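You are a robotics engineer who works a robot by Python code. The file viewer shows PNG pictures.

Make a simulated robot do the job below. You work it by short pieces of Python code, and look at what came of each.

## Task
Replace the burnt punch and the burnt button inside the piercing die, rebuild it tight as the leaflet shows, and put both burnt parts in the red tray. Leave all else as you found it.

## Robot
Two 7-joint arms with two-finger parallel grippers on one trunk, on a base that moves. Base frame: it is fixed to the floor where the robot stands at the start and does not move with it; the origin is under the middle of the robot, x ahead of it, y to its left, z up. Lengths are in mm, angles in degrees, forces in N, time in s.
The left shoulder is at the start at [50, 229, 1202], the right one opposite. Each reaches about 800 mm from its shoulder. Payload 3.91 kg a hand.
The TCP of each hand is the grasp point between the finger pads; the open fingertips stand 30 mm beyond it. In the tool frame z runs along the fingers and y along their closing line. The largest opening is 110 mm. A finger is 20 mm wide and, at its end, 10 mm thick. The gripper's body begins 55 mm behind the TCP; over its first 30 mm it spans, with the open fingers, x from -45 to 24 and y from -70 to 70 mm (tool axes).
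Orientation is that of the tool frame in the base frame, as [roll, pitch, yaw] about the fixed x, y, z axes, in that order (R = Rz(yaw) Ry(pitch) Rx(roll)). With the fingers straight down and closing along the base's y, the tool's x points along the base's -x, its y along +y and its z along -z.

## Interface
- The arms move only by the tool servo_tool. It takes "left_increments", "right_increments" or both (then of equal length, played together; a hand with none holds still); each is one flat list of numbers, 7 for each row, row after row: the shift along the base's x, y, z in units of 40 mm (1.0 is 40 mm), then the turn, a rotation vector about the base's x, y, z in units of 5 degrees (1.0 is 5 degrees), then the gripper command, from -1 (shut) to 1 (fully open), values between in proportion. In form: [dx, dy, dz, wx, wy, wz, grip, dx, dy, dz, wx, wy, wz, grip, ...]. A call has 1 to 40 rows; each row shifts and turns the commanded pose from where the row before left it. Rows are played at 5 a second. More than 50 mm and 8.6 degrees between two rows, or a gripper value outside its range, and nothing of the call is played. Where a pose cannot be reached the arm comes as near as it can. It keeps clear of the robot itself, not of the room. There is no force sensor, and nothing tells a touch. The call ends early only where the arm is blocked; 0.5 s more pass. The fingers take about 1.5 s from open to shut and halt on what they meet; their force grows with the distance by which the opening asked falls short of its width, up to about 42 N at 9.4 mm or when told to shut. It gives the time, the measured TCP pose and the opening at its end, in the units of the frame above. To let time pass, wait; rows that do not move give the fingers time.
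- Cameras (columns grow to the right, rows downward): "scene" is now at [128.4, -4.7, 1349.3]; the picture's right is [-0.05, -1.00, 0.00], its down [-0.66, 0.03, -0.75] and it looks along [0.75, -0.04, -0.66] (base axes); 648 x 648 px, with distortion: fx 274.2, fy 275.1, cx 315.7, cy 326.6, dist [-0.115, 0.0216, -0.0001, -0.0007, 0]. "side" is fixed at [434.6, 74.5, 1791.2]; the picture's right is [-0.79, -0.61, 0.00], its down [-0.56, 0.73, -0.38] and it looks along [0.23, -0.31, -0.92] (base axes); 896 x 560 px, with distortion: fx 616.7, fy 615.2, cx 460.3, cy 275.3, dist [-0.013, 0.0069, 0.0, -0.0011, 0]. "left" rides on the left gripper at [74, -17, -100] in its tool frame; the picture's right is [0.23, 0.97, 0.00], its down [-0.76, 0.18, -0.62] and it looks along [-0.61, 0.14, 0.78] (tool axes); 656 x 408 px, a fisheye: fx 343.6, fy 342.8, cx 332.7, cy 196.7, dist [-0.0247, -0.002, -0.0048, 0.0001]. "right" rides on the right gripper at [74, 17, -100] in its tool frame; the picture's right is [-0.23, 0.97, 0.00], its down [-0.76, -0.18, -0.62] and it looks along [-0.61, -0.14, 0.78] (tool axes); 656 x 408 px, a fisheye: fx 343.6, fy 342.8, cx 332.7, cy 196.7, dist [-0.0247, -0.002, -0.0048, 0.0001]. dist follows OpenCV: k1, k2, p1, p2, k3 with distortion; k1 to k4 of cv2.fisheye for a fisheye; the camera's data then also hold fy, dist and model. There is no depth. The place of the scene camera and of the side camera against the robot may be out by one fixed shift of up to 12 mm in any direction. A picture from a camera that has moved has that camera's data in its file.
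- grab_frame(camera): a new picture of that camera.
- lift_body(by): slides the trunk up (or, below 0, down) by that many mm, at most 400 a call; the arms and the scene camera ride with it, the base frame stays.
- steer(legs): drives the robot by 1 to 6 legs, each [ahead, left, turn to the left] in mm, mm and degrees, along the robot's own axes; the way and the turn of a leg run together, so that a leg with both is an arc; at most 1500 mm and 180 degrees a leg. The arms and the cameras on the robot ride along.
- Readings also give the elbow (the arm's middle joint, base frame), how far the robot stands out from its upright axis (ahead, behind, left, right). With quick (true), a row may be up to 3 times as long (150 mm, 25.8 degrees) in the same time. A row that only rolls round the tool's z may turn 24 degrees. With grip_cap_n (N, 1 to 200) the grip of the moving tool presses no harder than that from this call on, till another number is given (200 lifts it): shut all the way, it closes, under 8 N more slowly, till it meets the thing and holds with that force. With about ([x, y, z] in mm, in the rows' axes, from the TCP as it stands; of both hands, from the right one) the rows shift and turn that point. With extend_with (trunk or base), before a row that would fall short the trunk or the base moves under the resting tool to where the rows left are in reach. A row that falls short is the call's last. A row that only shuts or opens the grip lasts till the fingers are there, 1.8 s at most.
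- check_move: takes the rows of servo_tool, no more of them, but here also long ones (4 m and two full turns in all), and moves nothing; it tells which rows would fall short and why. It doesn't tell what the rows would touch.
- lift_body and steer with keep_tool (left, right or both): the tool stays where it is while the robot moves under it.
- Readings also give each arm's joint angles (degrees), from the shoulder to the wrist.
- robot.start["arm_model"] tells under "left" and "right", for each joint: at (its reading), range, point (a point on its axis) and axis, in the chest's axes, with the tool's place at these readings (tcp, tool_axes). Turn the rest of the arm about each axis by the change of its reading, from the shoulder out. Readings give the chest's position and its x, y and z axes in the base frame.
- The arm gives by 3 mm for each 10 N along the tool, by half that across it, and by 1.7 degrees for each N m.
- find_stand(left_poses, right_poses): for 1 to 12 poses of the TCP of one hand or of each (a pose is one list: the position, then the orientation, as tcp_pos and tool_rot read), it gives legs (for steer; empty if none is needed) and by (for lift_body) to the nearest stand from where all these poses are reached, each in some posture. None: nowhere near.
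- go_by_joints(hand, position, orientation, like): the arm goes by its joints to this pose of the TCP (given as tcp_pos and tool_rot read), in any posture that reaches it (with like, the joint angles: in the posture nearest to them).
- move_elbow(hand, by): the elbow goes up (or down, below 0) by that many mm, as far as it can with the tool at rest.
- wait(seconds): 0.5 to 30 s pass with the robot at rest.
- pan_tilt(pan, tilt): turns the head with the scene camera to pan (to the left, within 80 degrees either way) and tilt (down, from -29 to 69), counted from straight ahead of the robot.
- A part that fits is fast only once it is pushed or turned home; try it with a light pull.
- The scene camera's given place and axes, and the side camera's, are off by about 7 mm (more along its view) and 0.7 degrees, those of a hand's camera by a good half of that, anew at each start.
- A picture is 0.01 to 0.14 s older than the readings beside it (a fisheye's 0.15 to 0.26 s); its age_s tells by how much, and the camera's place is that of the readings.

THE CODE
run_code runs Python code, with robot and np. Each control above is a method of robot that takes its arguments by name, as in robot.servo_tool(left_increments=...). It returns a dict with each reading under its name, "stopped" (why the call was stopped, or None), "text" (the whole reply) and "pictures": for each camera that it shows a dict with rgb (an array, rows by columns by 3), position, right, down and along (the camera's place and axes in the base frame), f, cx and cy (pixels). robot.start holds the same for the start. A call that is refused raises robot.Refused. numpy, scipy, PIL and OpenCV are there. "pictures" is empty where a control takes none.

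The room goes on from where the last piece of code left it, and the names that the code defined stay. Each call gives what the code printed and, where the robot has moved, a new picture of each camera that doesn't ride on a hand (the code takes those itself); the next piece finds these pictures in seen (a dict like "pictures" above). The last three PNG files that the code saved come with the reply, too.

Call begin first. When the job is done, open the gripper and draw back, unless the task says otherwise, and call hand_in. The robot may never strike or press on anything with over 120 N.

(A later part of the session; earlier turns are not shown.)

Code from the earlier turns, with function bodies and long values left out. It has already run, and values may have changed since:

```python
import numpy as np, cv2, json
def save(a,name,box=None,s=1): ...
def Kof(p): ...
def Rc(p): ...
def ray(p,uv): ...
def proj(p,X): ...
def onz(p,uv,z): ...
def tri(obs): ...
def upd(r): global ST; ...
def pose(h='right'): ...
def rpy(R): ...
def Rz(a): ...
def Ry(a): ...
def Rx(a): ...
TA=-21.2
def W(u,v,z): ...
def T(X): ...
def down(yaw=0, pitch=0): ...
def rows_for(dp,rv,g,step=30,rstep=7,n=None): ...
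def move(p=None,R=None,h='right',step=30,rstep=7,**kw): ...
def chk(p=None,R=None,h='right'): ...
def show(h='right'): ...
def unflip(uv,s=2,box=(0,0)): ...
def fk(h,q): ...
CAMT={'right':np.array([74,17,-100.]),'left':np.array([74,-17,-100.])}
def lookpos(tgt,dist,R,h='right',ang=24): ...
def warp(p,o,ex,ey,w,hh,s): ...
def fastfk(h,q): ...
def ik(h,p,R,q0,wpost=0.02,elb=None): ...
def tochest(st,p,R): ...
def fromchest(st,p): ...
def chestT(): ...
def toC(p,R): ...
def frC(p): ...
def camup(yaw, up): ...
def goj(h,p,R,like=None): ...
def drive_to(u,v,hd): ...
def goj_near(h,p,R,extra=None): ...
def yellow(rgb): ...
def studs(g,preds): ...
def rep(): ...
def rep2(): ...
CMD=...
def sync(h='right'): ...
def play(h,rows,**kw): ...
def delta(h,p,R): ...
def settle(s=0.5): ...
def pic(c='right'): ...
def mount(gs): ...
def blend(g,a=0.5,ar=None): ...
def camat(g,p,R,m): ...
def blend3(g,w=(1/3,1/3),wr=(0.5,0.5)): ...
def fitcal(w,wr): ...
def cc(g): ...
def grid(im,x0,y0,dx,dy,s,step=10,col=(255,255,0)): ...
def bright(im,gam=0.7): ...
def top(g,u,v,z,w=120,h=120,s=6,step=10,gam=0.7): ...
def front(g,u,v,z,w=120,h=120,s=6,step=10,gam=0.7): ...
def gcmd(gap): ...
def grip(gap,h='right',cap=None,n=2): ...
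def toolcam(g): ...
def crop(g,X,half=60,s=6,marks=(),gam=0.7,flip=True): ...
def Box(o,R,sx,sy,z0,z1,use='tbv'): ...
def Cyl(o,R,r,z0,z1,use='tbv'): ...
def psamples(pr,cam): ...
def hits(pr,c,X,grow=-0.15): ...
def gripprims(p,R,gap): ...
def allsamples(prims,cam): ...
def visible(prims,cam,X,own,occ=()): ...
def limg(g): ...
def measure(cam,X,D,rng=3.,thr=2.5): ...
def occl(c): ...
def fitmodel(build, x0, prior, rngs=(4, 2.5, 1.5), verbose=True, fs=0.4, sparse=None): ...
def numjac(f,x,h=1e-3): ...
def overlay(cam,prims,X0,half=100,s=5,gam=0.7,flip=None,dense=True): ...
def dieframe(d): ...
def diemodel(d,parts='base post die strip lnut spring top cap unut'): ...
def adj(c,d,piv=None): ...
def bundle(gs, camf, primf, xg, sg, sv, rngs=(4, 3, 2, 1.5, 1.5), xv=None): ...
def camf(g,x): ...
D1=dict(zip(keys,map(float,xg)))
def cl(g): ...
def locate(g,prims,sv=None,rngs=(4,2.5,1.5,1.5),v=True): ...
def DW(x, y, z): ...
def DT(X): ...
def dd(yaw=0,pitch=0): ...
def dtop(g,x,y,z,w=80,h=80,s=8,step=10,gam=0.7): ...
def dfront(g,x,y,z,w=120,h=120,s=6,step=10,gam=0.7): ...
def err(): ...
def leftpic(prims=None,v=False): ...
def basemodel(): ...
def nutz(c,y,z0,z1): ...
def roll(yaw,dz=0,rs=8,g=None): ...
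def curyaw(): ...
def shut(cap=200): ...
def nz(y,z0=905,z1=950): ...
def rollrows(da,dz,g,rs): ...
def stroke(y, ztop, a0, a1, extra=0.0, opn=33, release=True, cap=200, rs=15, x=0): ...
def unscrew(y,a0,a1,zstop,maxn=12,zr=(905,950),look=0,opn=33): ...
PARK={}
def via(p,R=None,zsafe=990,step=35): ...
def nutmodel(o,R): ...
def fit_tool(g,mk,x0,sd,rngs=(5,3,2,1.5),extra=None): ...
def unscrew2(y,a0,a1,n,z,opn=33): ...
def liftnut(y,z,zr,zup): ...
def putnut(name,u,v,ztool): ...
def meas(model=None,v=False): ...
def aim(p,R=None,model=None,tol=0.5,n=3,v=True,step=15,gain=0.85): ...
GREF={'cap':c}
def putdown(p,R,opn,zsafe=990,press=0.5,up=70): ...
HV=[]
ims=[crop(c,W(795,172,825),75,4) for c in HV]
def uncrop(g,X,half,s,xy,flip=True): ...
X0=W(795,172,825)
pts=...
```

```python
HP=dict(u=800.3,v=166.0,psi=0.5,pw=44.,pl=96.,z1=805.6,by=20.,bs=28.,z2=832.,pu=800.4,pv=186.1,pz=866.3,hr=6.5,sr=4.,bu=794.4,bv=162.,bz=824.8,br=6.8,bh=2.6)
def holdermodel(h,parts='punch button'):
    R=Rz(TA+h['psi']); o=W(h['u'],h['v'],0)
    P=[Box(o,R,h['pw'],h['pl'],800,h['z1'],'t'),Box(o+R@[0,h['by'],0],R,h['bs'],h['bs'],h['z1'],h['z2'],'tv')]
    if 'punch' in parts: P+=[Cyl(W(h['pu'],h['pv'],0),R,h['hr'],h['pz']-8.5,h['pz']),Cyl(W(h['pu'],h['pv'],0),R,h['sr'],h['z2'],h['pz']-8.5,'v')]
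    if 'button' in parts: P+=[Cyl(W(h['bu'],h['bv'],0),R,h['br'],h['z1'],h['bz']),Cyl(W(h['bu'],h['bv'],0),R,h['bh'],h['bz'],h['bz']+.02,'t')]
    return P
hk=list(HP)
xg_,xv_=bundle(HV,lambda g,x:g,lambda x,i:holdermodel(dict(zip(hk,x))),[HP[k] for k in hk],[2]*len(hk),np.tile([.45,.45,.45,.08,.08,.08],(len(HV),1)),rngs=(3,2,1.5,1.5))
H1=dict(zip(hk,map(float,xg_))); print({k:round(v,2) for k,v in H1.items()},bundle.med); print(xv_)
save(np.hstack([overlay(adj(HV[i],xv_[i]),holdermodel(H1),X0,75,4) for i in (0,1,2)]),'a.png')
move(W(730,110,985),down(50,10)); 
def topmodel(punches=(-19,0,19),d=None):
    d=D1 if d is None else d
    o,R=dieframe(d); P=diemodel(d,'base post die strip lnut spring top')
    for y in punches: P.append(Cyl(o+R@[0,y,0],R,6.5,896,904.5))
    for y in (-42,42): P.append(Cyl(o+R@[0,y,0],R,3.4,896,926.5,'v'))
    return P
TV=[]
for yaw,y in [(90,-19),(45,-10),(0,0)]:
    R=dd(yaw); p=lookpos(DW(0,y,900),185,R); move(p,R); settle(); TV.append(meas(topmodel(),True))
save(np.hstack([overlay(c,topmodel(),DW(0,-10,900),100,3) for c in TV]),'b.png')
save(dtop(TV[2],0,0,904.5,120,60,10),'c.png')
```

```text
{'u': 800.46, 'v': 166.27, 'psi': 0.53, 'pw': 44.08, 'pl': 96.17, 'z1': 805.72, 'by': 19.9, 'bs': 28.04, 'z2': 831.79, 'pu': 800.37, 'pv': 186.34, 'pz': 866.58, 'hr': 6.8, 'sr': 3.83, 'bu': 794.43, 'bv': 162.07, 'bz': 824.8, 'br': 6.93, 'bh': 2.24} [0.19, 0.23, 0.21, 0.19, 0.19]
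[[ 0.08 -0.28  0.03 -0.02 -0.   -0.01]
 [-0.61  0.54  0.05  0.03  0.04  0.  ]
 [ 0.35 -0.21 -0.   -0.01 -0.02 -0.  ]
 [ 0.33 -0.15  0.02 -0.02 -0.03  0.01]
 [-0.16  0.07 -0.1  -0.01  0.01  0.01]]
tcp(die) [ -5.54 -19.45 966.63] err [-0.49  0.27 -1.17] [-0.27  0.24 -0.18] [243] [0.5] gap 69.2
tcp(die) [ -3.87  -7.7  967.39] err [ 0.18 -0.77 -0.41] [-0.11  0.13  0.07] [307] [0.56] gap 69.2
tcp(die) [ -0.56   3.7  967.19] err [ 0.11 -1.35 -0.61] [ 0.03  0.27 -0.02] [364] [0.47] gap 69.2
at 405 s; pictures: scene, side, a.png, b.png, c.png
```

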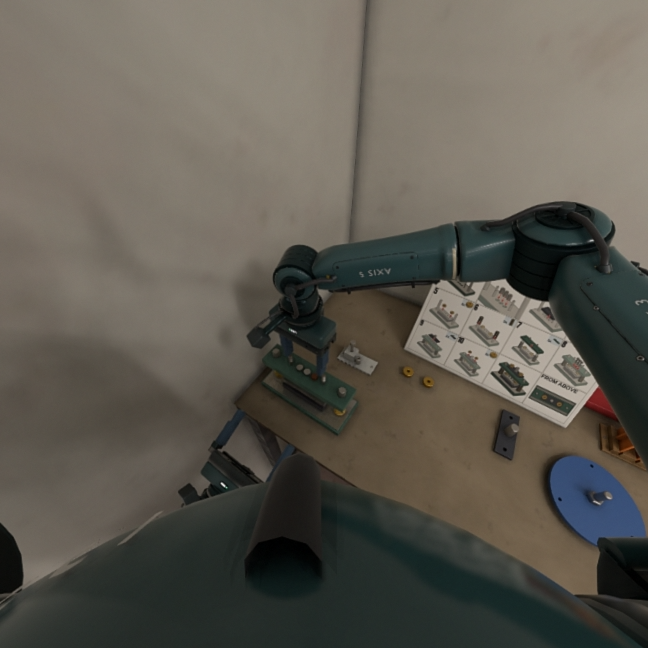

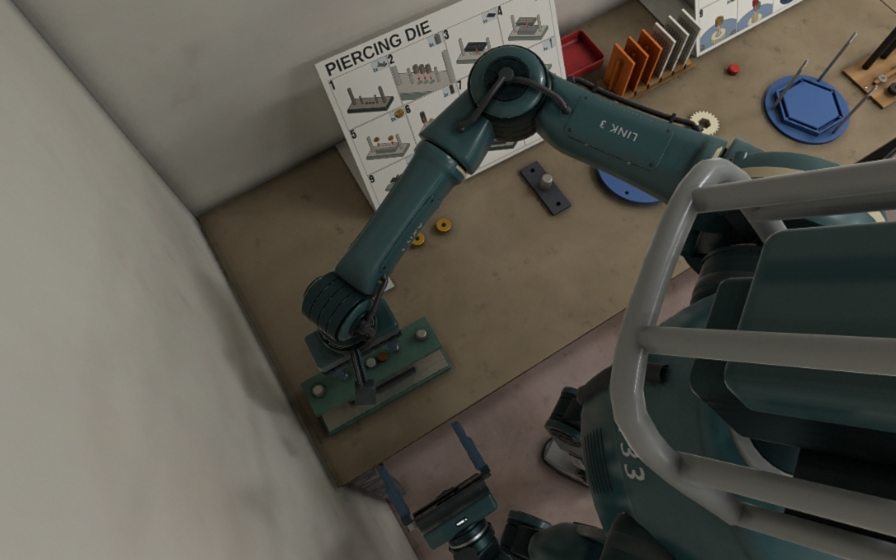

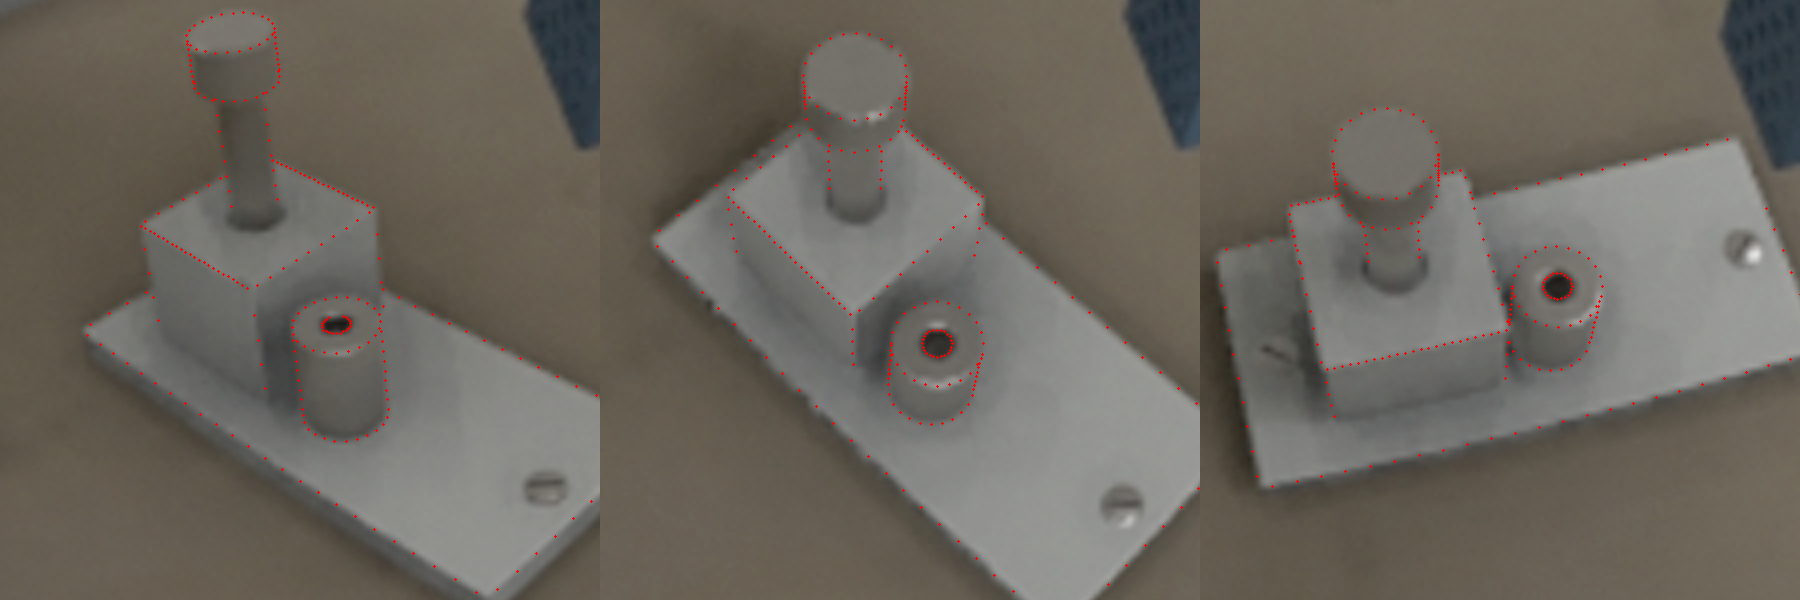

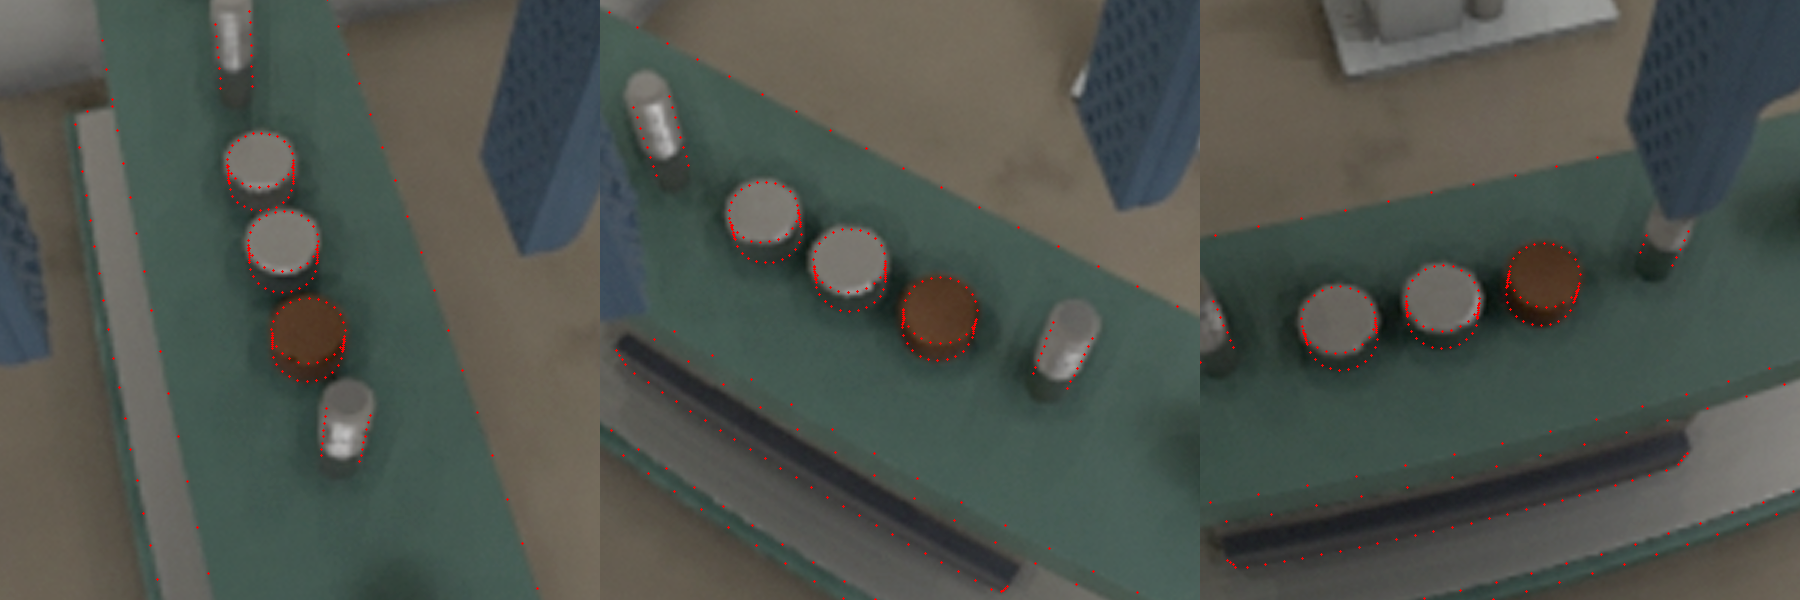

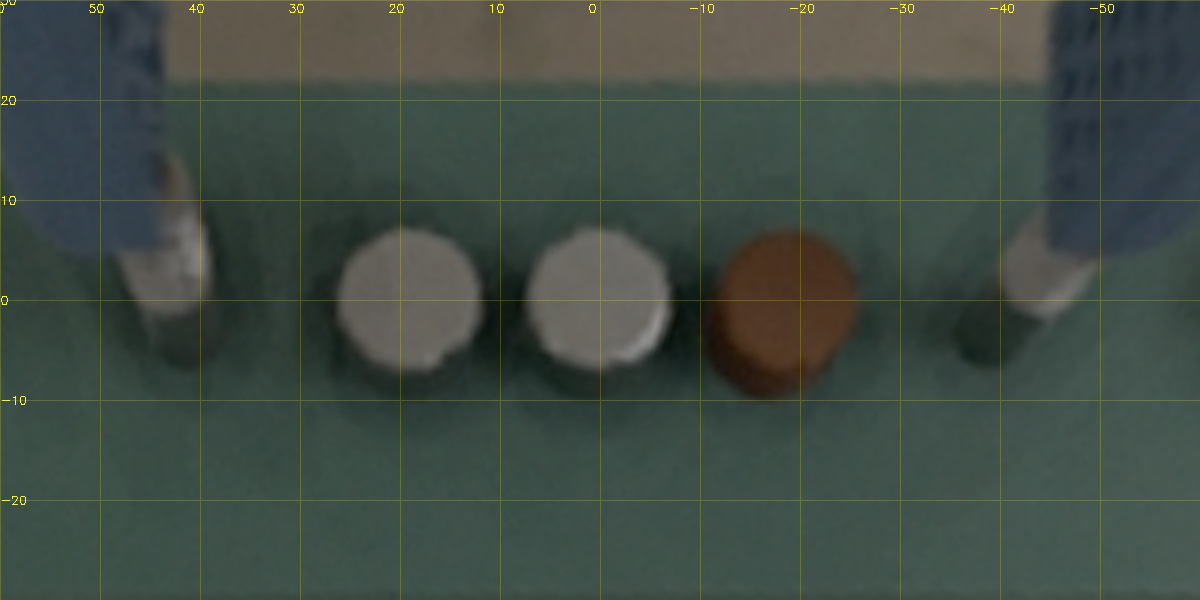

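```python
def topmodel(punches=(-19,0,19),d=None):
    d=D1 if d is None else d
    o,R=dieframe(d); P=diemodel(d,'base post die strip lnut spring top')
    for p in P:
        if p['k']=='box' and abs(p['hi'][2]-d['zd'])<.1: p['use']=''
    for y in punches: P.append(Cyl(o+R@[0,y,0],R,6.9,896,904.5,'tv'))
    for y in (-42,42): P.append(Cyl(o+R@[0,y,0],R,3.9,911,926.5,'v'))
    return P
grip(26); move(DW(0,-19.7,965),dd(90)); 
aim(DW(0,-19.7,938),dd(90),topmodel()); c=aim(DW(0,-19.7,927.7),dd(90),topmodel(),step=4)
a1=overlay(c,topmodel(),DW(0,-19,900),90,4)
print(shut(25)); settle(); meas(topmodel(),True)
for dz in (1.5,4):
    move(DW(0,-19.7,927.7+dz),None,step=1.5); settle(); c=meas(topmodel((0,19)),True)
a2=overlay(c,topmodel(),DW(0,-19,900),90,4); save(np.hstack([a1,a2]),'a.png')
c2=leftpic(); save(dfront(c2,0,0,885,140,110,7),'b.png')
```

```text
aim 2 tcp(die) [ -0.1  -19.51 938.03] err [-0.09  0.19  0.03] [-0.29 -0.12 -0.09]
aim 1 tcp(die) [  0.45 -20.08 927.23] err [ 0.44 -0.39 -0.47] [-0.32 -0.12 -0.13]
12.7
tcp(die) [  0.15 -20.14 927.39] err [ 0.14 -0.44 -0.31] [-0.31 -0.11 -0.04] [100] [0.35] gap 12.7
tcp(die) [  0.06 -20.16 928.79] err [ 0.04 -0.46 -0.41] [-0.32 -0.13 -0.05] [91] [0.32] gap 12.6
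tcp(die) [  0.15 -20.4  931.98] err [ 0.14 -0.7   0.28] [-0.34 -0.1  -0.05] [94] [0.31] gap 12.6
at 418 s; pictures: scene, side, a.png, b.png
```

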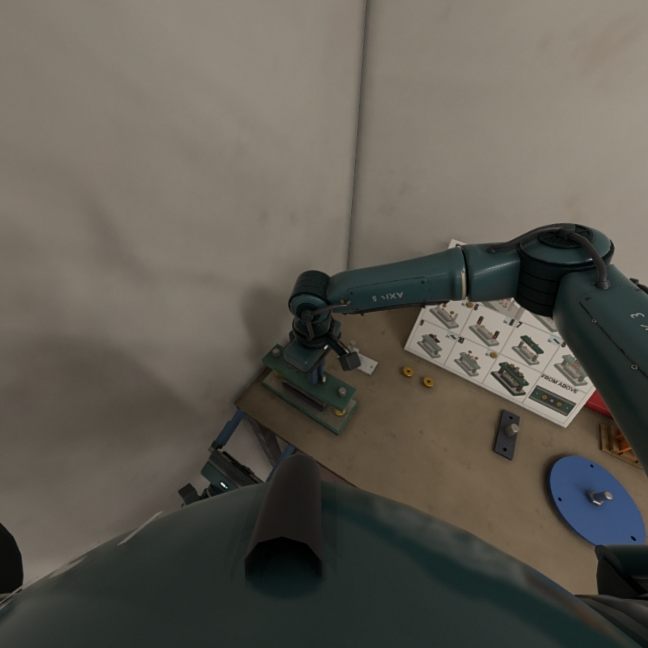

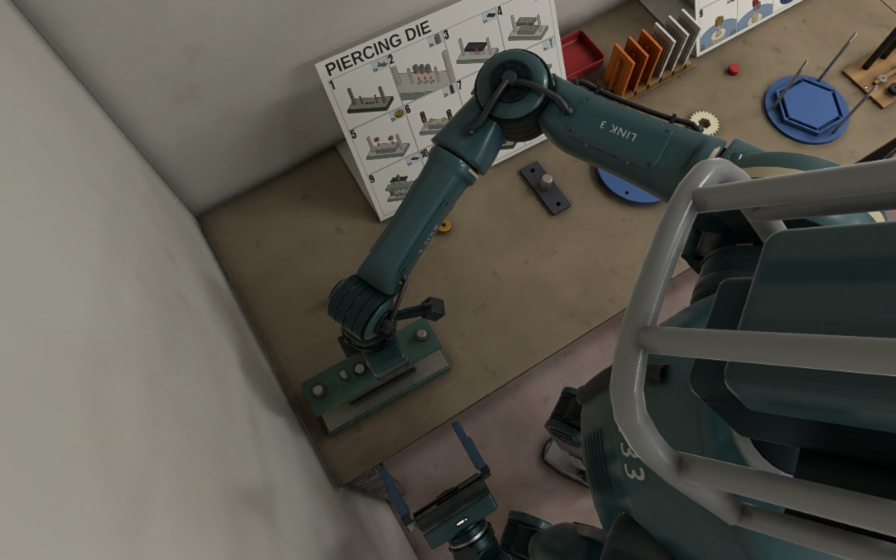

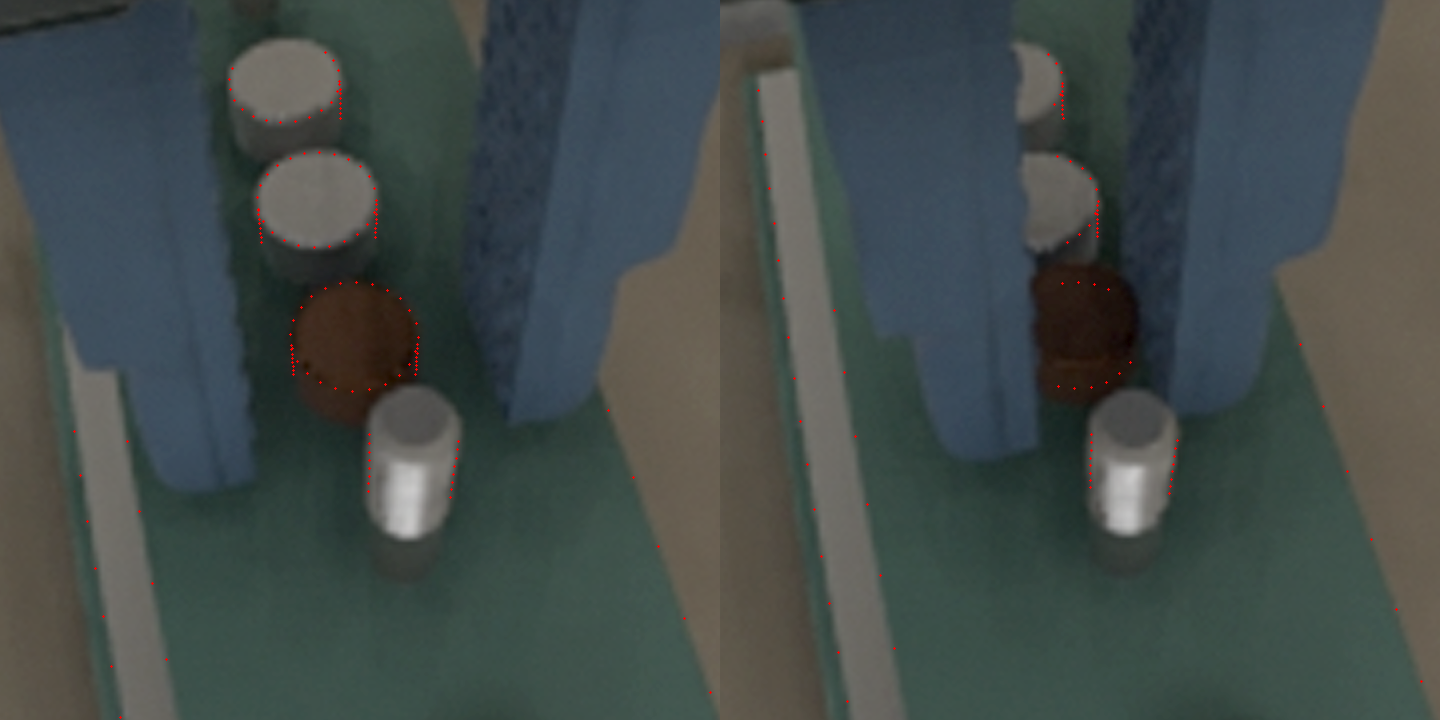

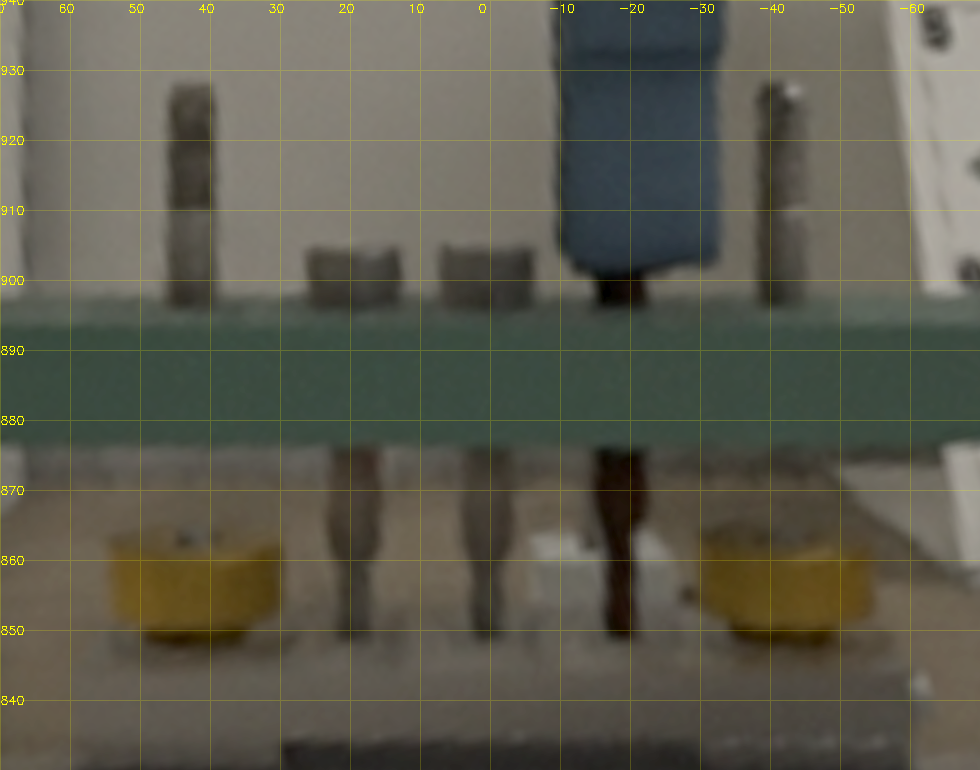

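```python
move(DW(0,-19.7,945),None,step=4); settle(); c2=leftpic(); a1=dfront(c2,0,-10,890,80,130,6)
move(DW(0,-19.7,990),None,step=4); settle(); c=meas(topmodel((0,19)),True); c2=leftpic(); a2=dfront(c2,0,-10,925,80,130,6)
save(np.hstack([a1,a2]),'a.png'); save(crop(c,DW(0,-19,915),80,6),'b.png')
```

```text
tcp(die) [  1.23 -20.5  989.66] err [ 1.21 -0.83 -0.34] [-0.15 -0.05 -0.14] [63] [0.37] gap 12.6
at 423 s; pictures: scene, side, a.png, b.png
```

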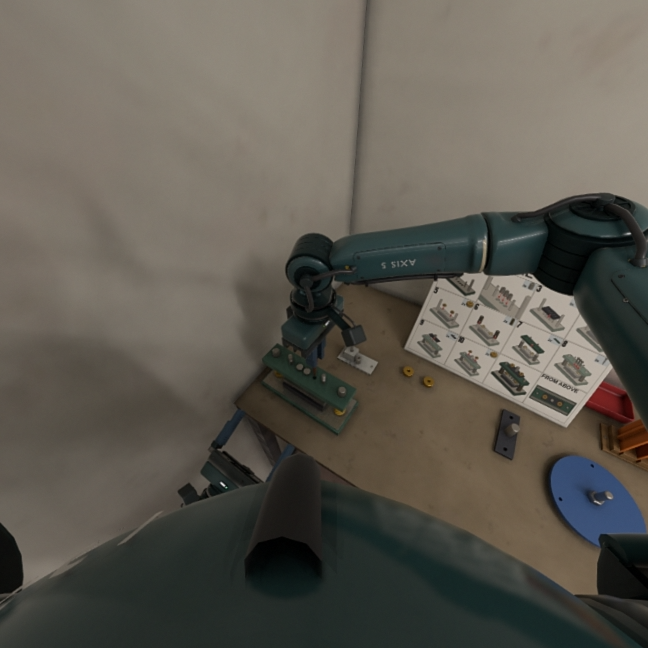

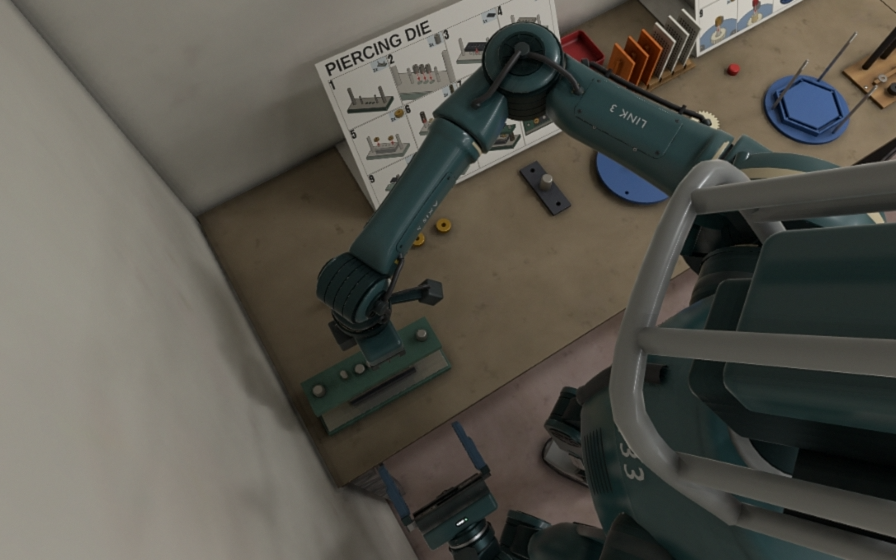

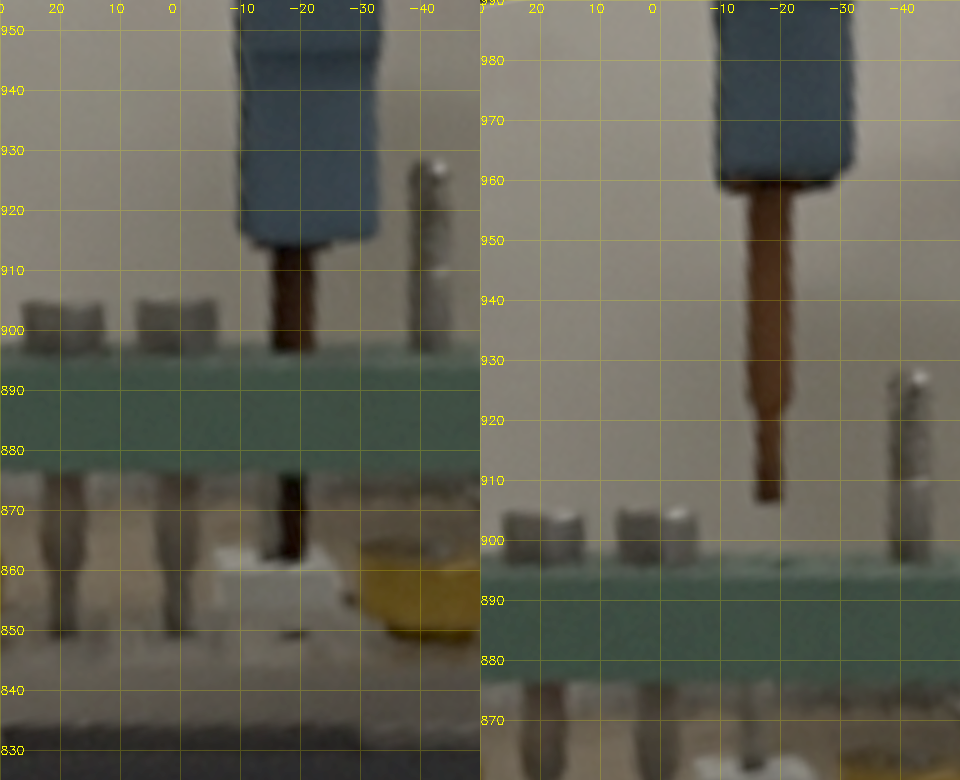

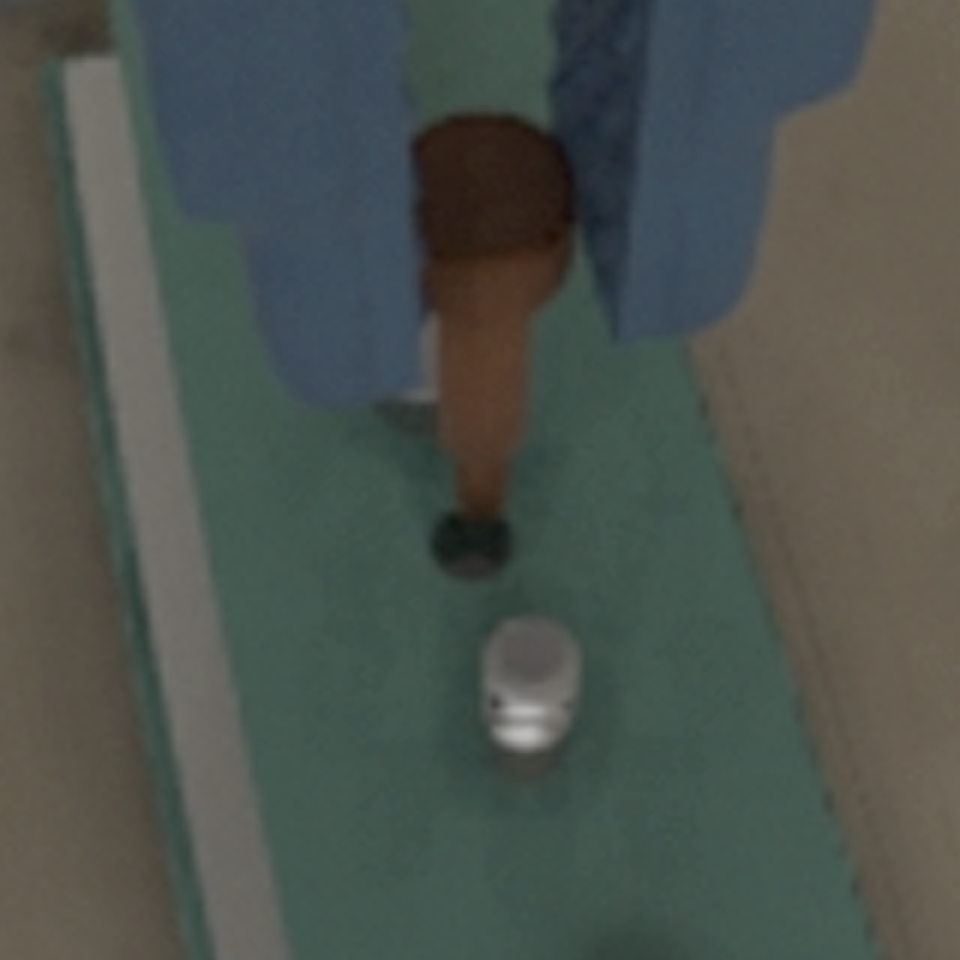

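```python
move(DW(0,-19.7,1025),None,step=15)
move(W(745,80,1000),down(20)); 
R=down(0,-35); hd=np.array([-0.8,0,27.5])
tip=W(730,80,802.3)
def headat(a): return tip+W(np.sin(np.radians(a)),0,np.cos(np.radians(a)))*56
p=headat(35)-R@hd
print(chk(p+[0,0,30],R))
move(p+[0,0,60],R); move(p+[0,0,12],None,step=15); settle(); meas(None,True); CMD['right'][0]=CMD['right'][0]+meas.e*0.8; show()
print(shut(10))
move(p,None,step=3)
for a in (42,50): move(headat(a)-R@hd-[0,0,0.7],None,step=3)
settle(); c=meas(None,True); save(crop(c,headat(50),110,4),'a.png')
```

```text
every row is in reach
tcp(die) [ 129.41 -132.98  882.62] err [-0.15  1.48 -0.53] [-0.05  0.12  0.15] gap 12.6
right uvz [776.73  80.86 882.2 ] rot [-179.9  -35.1  158.9] gap 12.6 q [73.9, 27.7, -103.5, 58.2, -59.6, 82.2, -123.6] elb [ 760.75 -157.24 1166.5 ] chest [260.4, -140.2, 1250.4] t 430.0
12.9
tcp(die) [ 139.74 -135.42  860.81] err [-0.66 -1.23  0.23] [-0.03  0.17  0.15] gap 12.9
at 434 s; pictures: scene, side, a.png
```

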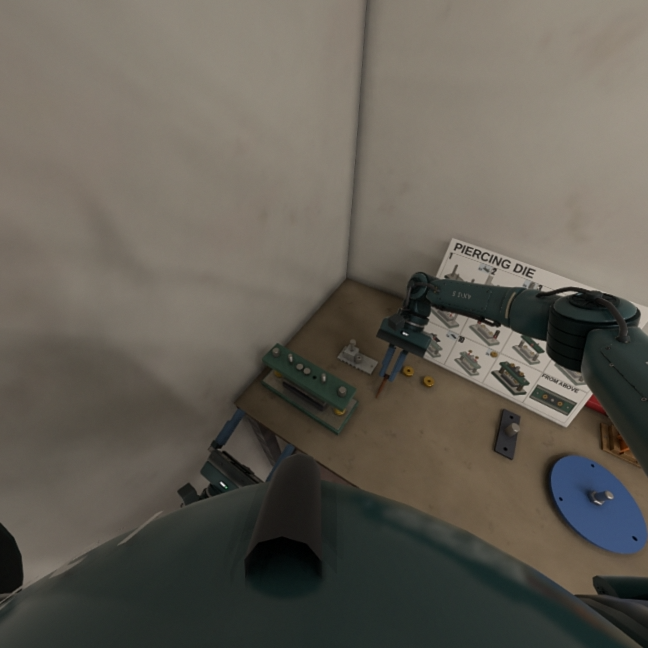

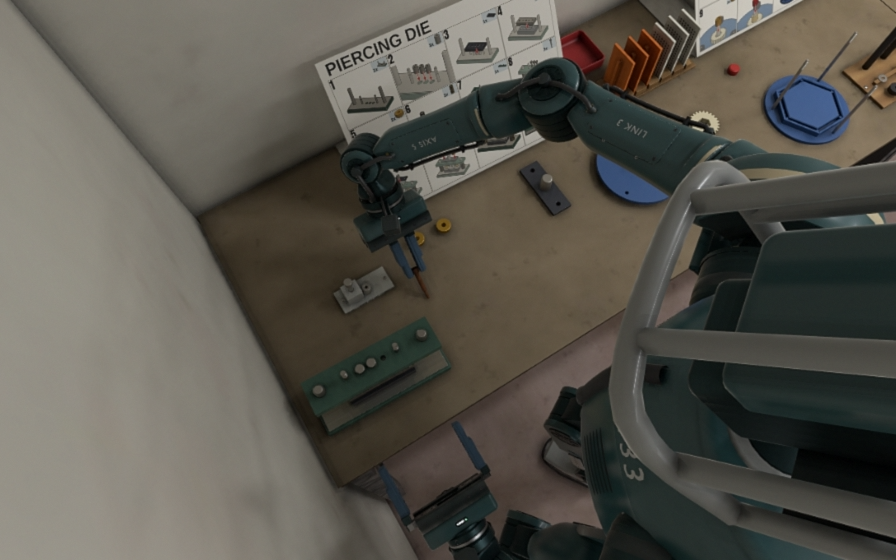

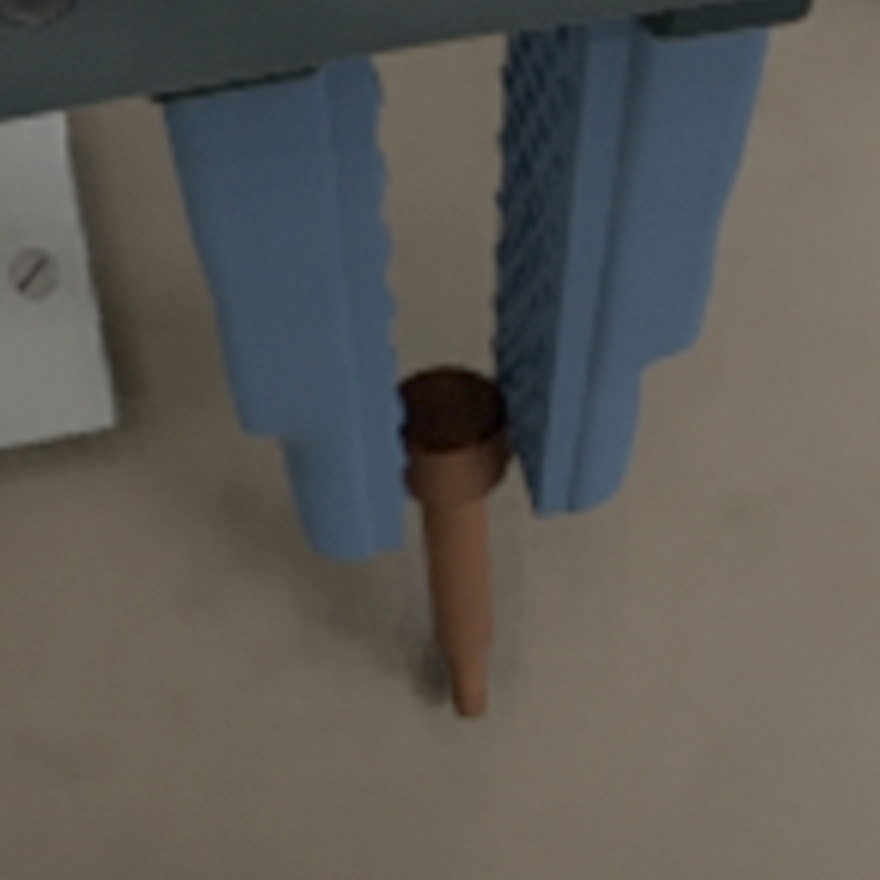

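```python
for a in (58,66,74,79,82): move(headat(a)-R@hd-[0,0,0.3],None,step=3)
settle(); c=meas(None,True); a1=crop(c,headat(82),110,3)
grip(24); settle(1); c=meas(None,True); a2=crop(c,headat(82),110,3)
move(CMD['right'][0]+[0,0,50],None,step=15); move(W(750,70,920),down(0)); settle(); c=meas(None,True)
save(np.hstack([a1,a2]),'a.png'); save(top(c,765,70,805,160,140,6),'b.png')
```

```text
tcp(die) [ 153.27 -136.    832.99] err [ 0.29 -2.16  0.21] [0.01 0.19 0.13] gap 12.9
tcp(die) [ 153.31 -135.98  832.99] err [ 0.34 -2.15  0.21] [0.01 0.19 0.13] gap 24.0
tcp(die) [ 101.92 -147.55  918.89] err [-0.77 -2.35 -1.11] [0.1  0.2  0.12] gap 24.0
at 443 s; pictures: scene, side, a.png, b.png
```

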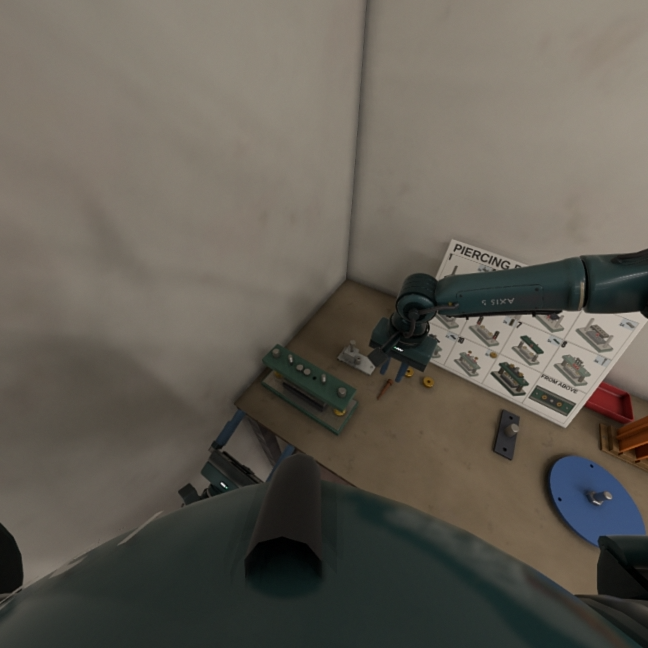

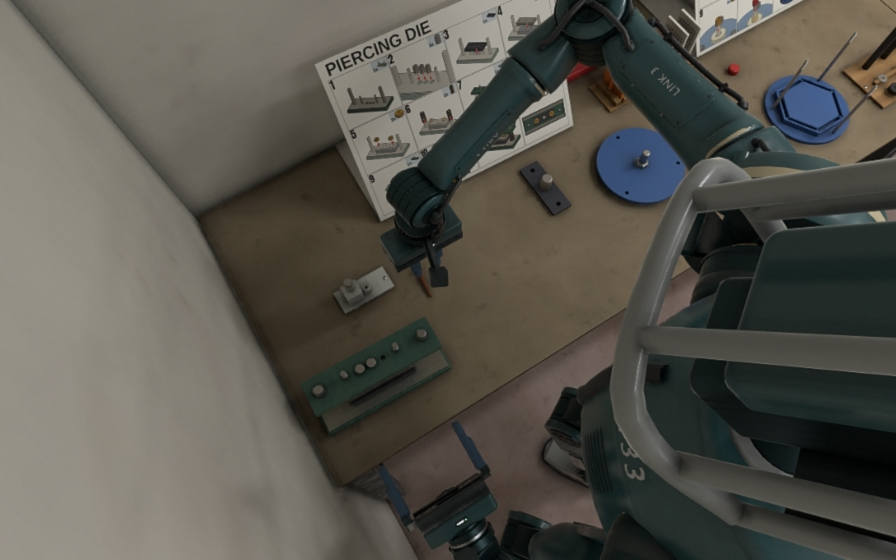

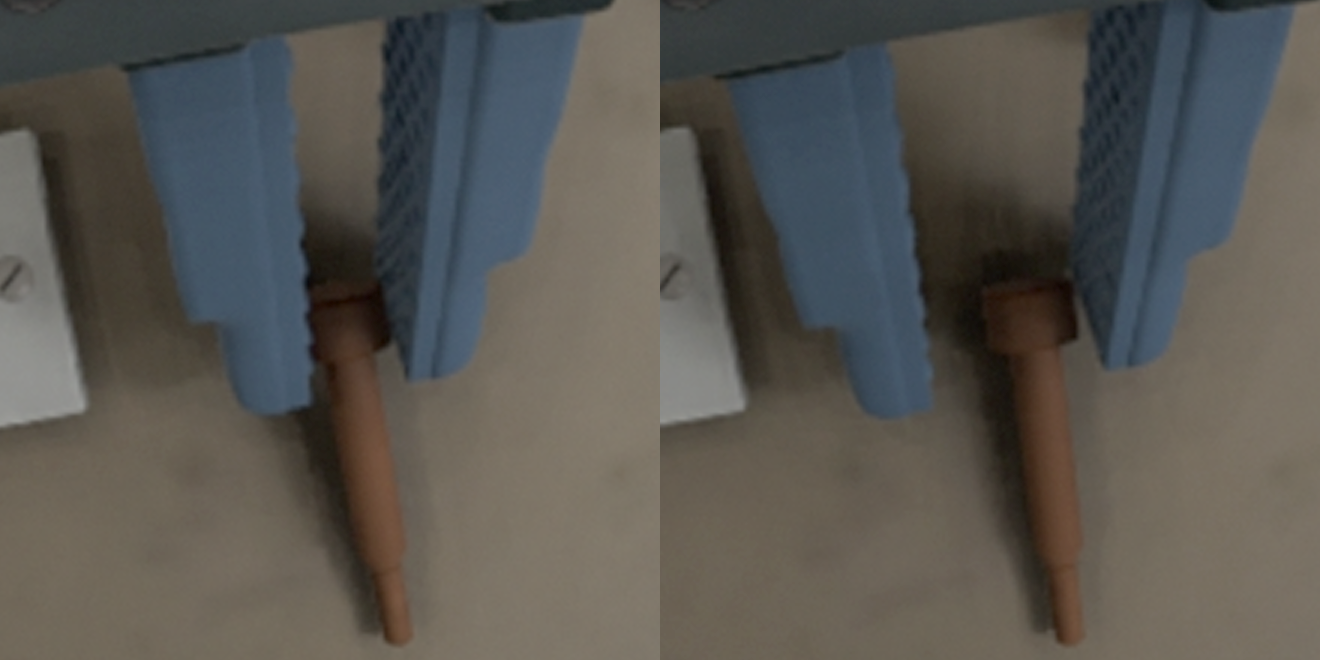

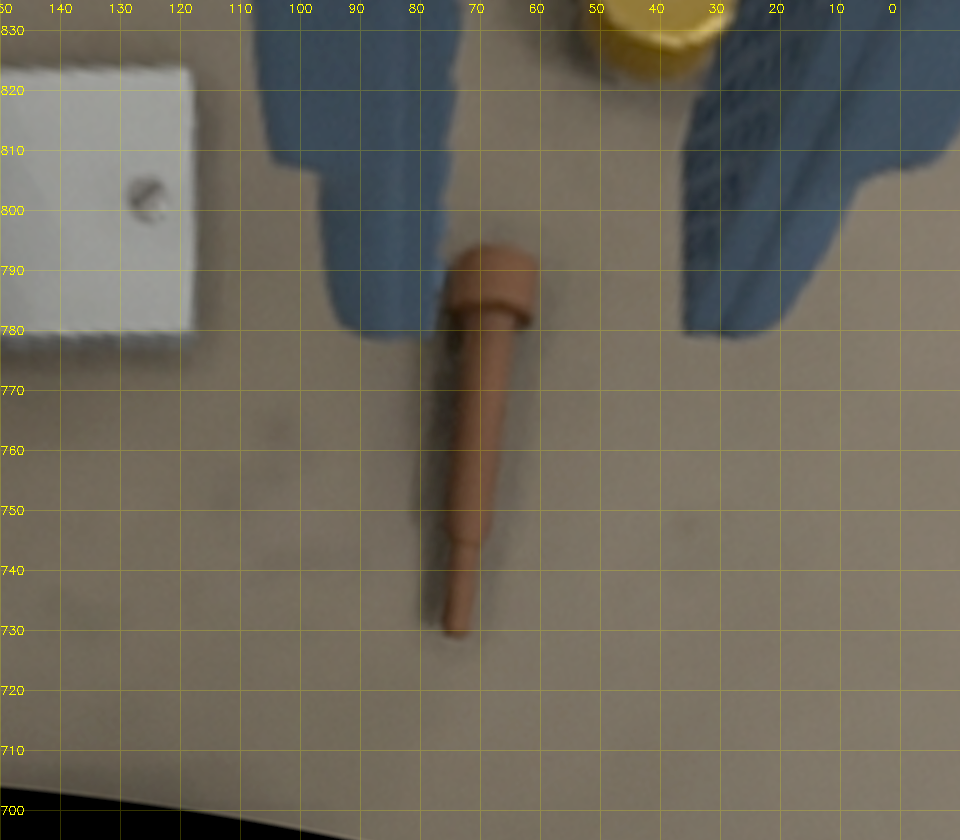

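```python
PARK['bpunch']=W(760,71,805)
grip(68); via(DW(0,0,965),dd(90)); tm=topmodel((0,19))
aim(DW(0,0,940),dd(90),tm); c=aim(DW(0,0,911.3),dd(90),tm,step=6,tol=0.4,n=4); a1=overlay(c,tm,DW(0,-10,896),150,3)
print(shut(200)); settle(); c=meas(tm,True); GREF['top']=c; a2=overlay(c,tm,DW(0,-10,896),150,3)
save(np.hstack([a1,a2]),'a.png')
STATE='base die strip lnut spring'
move(DW(0,0,918),None,step=1.5); settle(); c2=leftpic(v=True); save(dfront(c2,0,0,880,240,130,6),'b.png'); print(*err())
```

```text
aim 2 tcp(die) [  0.34   0.43 940.51] err [0.35 0.42 0.51] [-0.28  0.11 -0.46]
aim 2 tcp(die) [  0.02  -0.16 911.34] err [ 0.01 -0.16  0.04] [-0.28  0.16 -0.44]
53.7
tcp(die) [  0.04  -0.28 911.55] err [ 0.04 -0.28  0.25] [-0.27  0.17 -0.15] [117] [0.29] gap 53.7
left loc [ 0.1   0.13 -0.03] [-0.01  0.01  0.03] n [217] [0.48]
e [ 1.86 -0.44 -4.5 ] [-0.4   0.11 -0.29] gap 53.7
at 460 s; pictures: scene, side, a.png, b.png
```

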